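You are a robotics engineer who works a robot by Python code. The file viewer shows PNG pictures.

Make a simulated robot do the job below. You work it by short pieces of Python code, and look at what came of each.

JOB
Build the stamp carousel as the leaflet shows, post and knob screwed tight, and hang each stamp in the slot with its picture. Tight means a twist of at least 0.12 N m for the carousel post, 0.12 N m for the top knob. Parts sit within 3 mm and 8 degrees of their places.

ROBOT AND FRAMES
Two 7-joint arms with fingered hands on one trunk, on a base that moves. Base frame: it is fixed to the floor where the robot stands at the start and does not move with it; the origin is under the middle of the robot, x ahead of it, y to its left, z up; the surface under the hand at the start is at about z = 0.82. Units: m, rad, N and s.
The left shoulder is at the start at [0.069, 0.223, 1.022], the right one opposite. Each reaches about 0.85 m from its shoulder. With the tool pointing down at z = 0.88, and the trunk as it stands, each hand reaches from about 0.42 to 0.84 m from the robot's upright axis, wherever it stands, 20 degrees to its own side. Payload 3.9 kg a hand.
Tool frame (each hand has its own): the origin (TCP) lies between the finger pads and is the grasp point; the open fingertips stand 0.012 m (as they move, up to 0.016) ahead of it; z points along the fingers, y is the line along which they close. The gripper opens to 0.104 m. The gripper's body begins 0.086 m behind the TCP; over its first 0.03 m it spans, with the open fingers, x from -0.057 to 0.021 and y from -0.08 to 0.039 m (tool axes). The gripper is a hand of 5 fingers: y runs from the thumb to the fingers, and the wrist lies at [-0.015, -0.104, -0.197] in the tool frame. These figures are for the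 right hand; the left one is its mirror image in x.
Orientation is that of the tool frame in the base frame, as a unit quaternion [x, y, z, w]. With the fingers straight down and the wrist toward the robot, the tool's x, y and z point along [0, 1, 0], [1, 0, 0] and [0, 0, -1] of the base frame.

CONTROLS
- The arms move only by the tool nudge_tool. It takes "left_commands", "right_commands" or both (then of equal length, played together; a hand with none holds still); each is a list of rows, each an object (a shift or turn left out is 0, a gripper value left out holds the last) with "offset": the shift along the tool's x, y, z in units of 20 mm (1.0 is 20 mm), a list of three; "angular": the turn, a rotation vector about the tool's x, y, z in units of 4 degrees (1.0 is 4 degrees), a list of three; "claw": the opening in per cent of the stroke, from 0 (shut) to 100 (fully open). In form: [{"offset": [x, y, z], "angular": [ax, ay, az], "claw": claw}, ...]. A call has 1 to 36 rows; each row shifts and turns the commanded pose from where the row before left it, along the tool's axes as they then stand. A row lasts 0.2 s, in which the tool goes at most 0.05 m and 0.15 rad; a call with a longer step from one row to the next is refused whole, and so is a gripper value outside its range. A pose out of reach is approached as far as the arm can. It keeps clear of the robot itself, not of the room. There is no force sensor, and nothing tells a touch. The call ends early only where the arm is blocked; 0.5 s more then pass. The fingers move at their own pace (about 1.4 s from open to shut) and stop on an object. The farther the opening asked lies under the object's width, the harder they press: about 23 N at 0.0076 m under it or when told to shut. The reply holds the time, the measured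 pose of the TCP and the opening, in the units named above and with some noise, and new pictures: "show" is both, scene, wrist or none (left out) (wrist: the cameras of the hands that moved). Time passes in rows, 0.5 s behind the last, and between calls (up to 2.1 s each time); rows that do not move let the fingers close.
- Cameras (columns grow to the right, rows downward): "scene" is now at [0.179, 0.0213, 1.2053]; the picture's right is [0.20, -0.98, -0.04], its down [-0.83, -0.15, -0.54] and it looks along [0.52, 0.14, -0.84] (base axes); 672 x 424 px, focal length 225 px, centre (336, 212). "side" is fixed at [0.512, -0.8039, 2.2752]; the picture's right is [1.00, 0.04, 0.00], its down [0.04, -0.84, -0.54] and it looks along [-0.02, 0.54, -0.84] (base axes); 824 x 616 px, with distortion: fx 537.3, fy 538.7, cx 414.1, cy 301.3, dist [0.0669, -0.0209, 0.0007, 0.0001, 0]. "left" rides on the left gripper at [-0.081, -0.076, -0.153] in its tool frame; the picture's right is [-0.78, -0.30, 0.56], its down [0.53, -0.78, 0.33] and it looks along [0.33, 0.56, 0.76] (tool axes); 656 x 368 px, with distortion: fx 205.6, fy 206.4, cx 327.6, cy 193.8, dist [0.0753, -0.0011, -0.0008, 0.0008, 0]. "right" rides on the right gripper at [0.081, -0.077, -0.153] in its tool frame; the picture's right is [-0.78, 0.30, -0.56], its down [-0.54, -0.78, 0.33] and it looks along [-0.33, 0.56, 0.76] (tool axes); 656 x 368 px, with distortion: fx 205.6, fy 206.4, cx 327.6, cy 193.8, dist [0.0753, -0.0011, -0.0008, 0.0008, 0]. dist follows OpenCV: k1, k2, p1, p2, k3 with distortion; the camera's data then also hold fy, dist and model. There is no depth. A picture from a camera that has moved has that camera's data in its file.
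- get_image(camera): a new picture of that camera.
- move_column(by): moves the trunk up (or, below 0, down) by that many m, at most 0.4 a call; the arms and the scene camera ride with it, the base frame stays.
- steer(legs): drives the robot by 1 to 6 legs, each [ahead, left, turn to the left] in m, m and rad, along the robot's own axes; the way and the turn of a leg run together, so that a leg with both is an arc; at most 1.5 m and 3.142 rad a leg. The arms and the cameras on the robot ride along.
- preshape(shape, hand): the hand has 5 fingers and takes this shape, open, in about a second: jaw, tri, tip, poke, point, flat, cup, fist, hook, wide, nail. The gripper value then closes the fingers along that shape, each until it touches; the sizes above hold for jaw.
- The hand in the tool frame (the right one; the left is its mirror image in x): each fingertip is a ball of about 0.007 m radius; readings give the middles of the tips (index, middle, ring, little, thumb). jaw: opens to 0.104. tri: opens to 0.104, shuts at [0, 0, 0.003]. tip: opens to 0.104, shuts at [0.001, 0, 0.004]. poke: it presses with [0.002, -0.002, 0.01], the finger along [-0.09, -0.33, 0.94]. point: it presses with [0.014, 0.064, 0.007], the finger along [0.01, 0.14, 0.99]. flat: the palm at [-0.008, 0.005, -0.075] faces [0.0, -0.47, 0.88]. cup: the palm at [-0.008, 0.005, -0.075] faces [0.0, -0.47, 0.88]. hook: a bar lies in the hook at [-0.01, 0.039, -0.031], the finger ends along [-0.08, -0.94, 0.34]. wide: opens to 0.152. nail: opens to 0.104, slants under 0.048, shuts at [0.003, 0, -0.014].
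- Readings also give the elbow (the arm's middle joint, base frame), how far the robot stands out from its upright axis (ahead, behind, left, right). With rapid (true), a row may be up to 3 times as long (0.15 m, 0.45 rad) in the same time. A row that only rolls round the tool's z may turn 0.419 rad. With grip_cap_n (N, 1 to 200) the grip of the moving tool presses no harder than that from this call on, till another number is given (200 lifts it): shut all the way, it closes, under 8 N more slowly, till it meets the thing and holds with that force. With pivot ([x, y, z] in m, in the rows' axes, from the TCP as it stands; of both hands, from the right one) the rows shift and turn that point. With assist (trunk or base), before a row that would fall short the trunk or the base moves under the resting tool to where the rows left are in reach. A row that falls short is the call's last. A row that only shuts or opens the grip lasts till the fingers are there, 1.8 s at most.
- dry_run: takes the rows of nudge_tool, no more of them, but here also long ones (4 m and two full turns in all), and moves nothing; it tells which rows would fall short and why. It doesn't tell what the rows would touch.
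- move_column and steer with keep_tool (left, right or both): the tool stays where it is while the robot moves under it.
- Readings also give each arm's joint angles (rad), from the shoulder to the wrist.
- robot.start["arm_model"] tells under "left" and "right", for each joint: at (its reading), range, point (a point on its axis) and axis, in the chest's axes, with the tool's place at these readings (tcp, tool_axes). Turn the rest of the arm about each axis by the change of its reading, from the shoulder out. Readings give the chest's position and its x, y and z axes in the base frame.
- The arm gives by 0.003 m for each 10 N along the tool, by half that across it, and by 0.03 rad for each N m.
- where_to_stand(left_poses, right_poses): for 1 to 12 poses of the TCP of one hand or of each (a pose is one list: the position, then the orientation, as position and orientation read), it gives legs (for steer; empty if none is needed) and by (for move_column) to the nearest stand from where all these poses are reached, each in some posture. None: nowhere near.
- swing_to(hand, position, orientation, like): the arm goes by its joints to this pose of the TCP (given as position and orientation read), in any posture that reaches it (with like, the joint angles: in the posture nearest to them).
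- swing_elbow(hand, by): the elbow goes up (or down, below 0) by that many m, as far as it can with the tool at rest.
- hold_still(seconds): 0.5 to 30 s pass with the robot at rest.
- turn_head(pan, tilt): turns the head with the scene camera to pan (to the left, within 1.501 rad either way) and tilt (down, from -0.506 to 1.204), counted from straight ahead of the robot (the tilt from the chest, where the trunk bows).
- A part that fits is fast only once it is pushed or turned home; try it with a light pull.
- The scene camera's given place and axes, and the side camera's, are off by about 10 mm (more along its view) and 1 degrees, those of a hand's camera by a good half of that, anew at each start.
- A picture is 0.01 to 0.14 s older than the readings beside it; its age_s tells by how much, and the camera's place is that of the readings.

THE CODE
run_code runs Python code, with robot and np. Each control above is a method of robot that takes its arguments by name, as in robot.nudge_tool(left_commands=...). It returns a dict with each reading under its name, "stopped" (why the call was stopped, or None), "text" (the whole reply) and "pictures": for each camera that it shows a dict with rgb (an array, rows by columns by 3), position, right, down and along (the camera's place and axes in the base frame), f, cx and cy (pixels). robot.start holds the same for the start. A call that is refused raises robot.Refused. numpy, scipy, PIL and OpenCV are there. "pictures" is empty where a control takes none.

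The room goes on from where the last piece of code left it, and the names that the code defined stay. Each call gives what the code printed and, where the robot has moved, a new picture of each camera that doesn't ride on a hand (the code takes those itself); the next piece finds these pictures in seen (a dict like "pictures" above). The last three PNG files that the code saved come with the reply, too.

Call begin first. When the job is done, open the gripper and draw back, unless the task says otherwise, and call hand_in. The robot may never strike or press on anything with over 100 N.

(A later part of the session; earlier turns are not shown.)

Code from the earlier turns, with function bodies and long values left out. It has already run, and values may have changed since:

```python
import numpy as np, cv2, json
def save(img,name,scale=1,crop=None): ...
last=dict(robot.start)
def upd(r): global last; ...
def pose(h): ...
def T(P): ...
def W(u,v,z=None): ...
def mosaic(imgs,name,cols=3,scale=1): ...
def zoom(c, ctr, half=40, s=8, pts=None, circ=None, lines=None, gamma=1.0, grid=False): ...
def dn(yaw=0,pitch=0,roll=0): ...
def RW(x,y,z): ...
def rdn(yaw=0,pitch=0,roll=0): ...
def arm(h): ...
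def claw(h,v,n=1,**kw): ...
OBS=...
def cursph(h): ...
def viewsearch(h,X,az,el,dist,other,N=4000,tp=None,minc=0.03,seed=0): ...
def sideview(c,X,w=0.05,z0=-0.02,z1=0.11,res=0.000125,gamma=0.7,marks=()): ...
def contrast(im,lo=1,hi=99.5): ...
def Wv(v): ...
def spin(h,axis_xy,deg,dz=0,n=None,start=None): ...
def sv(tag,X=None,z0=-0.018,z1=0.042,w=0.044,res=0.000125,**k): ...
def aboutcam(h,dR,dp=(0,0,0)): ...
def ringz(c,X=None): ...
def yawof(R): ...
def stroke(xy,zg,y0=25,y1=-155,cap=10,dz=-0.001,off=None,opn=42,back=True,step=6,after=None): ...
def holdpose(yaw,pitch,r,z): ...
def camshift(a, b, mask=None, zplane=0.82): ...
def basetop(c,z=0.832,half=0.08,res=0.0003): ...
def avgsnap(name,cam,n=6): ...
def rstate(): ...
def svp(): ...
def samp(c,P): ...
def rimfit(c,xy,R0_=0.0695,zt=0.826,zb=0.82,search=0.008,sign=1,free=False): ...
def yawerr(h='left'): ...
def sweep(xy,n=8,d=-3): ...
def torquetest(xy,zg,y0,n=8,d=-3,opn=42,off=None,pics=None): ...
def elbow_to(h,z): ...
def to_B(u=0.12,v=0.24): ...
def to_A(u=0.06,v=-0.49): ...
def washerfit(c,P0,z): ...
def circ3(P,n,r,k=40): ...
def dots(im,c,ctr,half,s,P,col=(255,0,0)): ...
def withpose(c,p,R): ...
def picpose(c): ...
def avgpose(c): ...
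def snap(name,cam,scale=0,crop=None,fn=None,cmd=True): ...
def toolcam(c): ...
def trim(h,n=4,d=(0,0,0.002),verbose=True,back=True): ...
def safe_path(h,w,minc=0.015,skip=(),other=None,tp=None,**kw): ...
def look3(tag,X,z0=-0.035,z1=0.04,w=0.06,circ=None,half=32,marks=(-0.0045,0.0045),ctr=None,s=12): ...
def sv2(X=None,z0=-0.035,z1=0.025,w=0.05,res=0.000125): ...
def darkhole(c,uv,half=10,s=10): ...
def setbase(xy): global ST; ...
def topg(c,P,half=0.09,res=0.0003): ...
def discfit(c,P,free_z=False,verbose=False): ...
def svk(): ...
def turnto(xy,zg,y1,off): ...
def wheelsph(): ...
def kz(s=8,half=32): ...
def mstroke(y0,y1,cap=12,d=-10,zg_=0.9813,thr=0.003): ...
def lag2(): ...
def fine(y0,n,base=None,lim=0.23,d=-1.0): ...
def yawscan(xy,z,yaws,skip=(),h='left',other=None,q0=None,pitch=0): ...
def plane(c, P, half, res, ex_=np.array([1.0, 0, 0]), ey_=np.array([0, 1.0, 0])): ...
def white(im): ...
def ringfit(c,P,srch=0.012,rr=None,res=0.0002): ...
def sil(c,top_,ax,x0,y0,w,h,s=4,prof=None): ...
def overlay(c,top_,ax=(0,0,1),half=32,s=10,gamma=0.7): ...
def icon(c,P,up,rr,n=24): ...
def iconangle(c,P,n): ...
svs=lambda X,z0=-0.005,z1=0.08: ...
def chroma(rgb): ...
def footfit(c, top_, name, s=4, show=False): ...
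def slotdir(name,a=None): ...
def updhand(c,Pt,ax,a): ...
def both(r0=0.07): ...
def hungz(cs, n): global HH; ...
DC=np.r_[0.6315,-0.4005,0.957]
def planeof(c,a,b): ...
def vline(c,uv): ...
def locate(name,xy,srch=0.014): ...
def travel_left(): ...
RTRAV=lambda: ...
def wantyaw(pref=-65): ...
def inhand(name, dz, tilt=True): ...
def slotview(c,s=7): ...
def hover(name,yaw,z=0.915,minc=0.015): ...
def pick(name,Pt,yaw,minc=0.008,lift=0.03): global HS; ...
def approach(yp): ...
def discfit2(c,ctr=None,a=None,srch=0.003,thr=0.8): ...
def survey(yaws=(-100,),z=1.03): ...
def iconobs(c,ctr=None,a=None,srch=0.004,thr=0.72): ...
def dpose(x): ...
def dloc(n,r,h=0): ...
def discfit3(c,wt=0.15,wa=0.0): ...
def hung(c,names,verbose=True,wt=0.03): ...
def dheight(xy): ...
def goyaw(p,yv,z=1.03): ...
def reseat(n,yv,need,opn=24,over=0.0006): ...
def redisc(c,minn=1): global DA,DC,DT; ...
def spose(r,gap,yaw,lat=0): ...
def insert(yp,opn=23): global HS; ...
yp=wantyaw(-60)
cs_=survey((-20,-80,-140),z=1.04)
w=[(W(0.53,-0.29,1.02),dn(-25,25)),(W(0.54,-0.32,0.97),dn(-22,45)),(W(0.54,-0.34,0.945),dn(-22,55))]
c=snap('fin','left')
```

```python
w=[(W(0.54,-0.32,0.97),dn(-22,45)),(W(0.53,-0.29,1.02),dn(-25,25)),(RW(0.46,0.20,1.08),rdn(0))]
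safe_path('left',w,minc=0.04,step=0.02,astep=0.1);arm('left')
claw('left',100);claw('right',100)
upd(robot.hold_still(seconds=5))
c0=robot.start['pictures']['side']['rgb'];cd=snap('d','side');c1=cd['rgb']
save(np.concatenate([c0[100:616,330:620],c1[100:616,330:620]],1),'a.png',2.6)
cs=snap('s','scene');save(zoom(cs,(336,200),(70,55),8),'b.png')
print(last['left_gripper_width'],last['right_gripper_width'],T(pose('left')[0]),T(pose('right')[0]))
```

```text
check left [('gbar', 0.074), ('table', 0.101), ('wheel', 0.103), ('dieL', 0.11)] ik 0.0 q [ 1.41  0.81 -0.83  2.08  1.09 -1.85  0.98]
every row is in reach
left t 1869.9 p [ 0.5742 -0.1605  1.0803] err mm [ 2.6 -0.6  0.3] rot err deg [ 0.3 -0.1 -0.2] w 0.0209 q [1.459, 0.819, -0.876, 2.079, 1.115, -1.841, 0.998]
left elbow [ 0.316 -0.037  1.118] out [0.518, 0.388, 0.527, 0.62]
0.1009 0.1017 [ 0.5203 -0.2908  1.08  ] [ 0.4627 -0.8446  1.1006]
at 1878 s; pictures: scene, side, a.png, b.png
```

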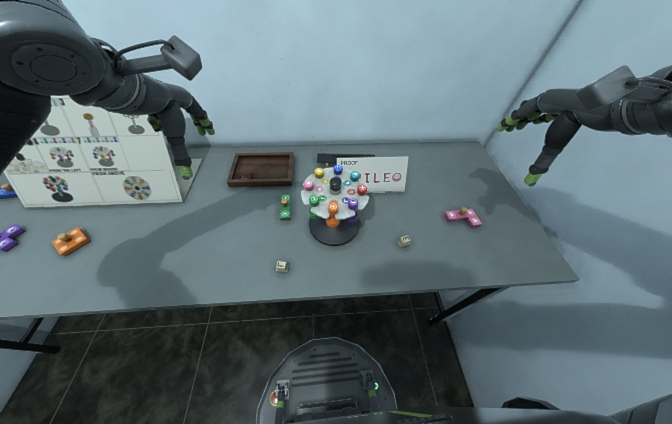

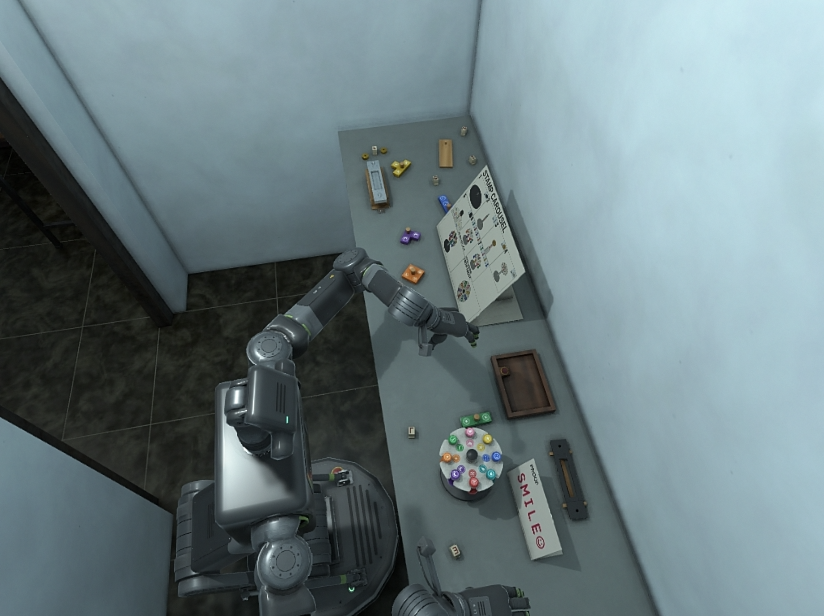

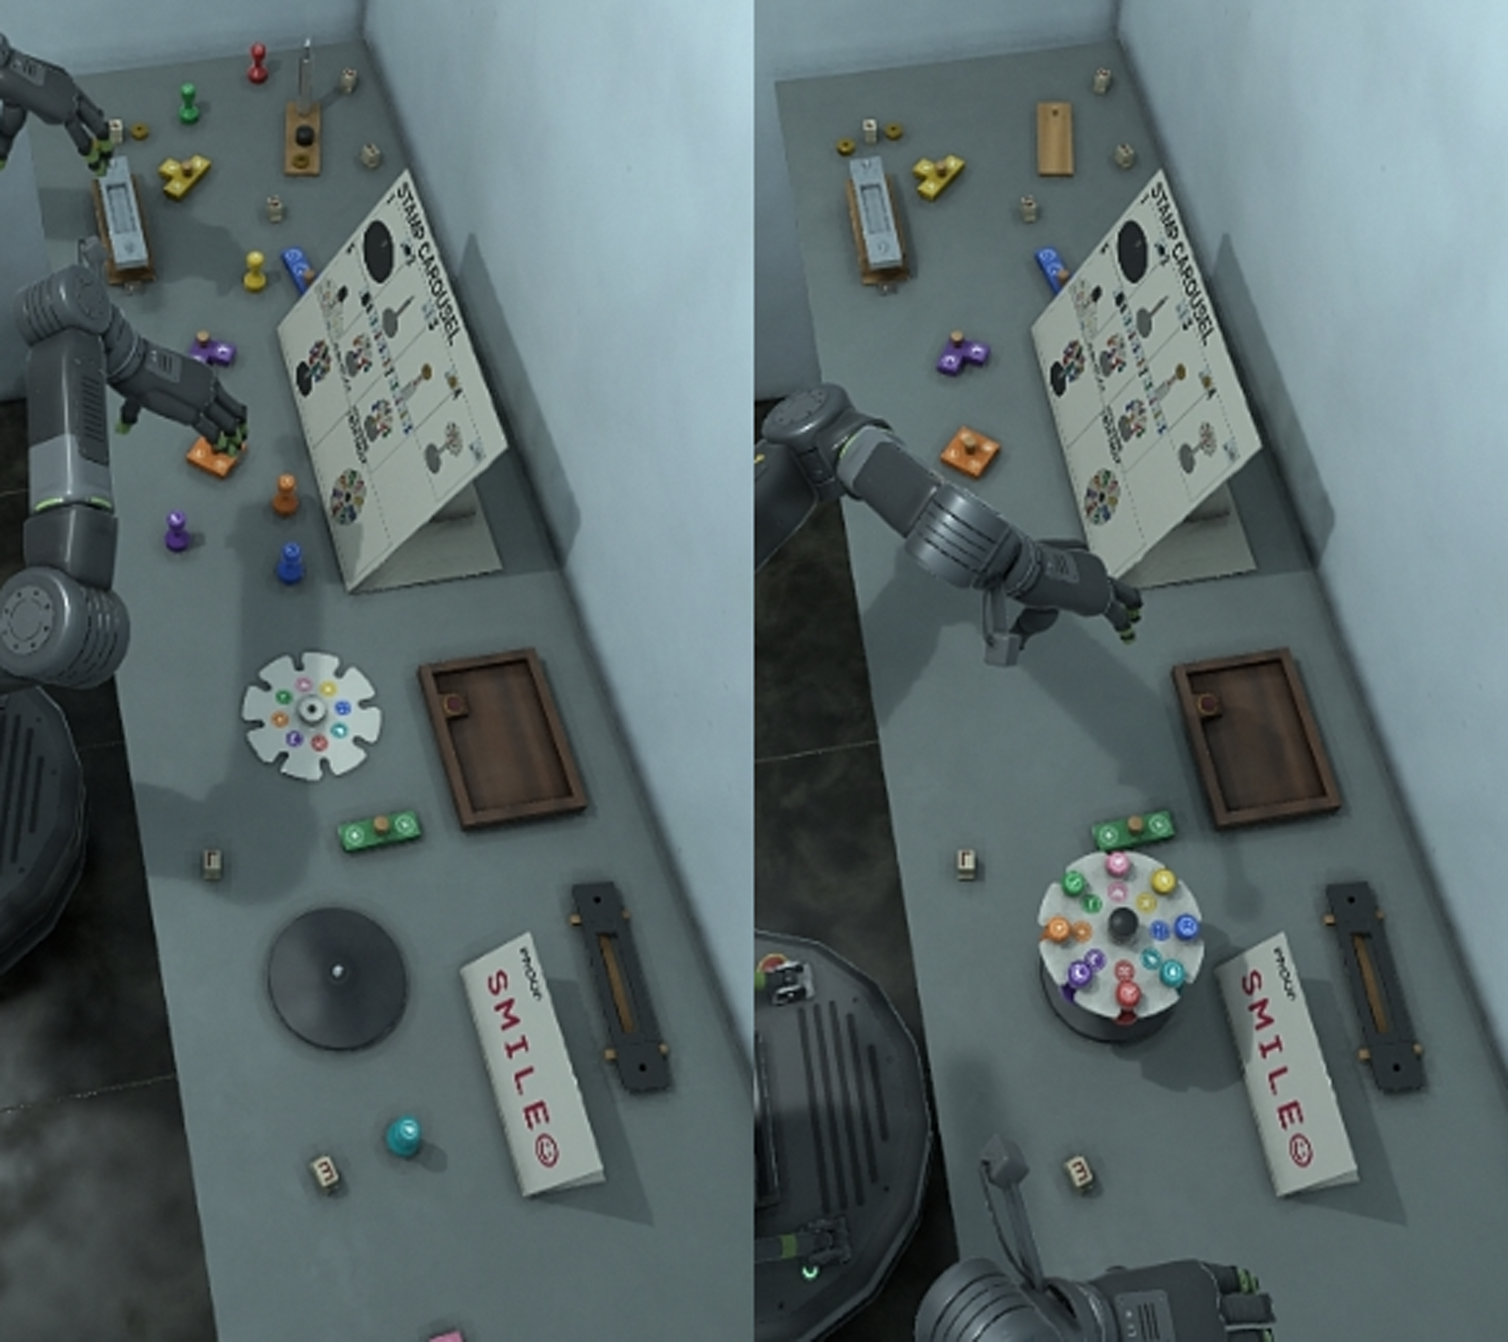

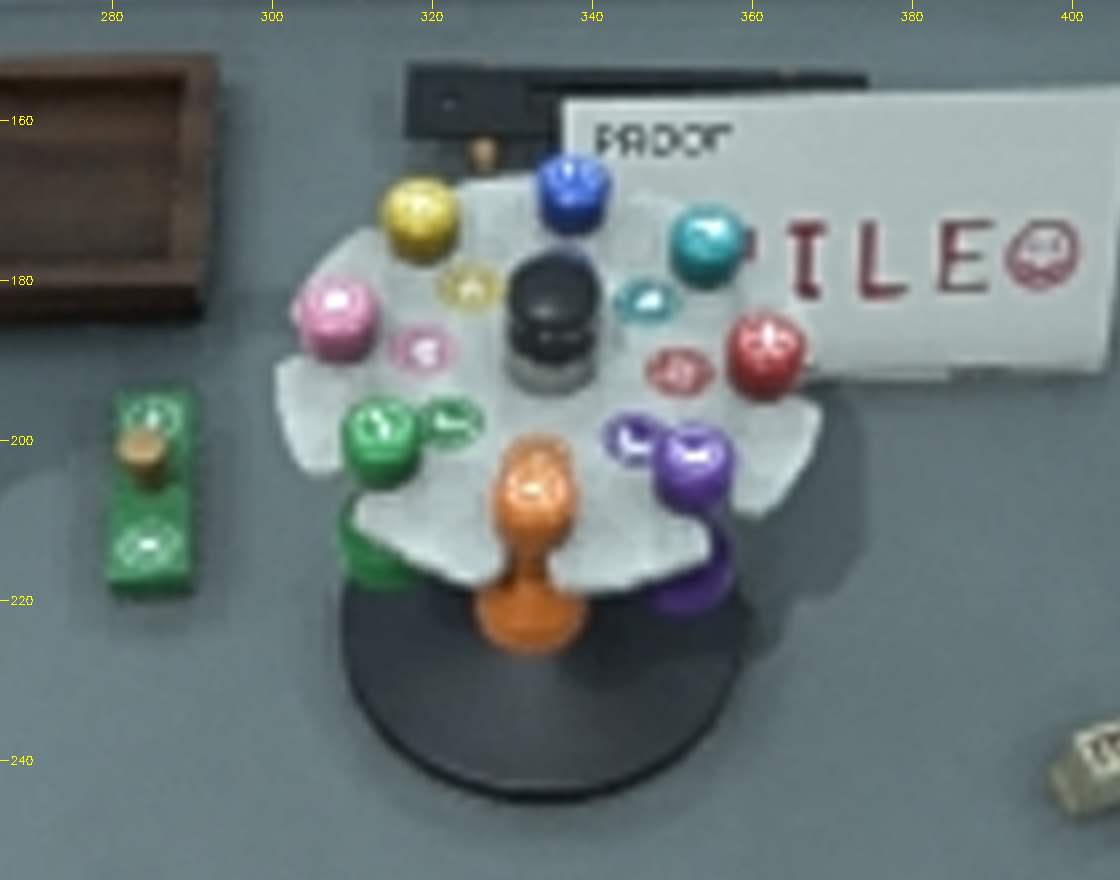

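Request:
hand_in()

```text
Handed in.
```

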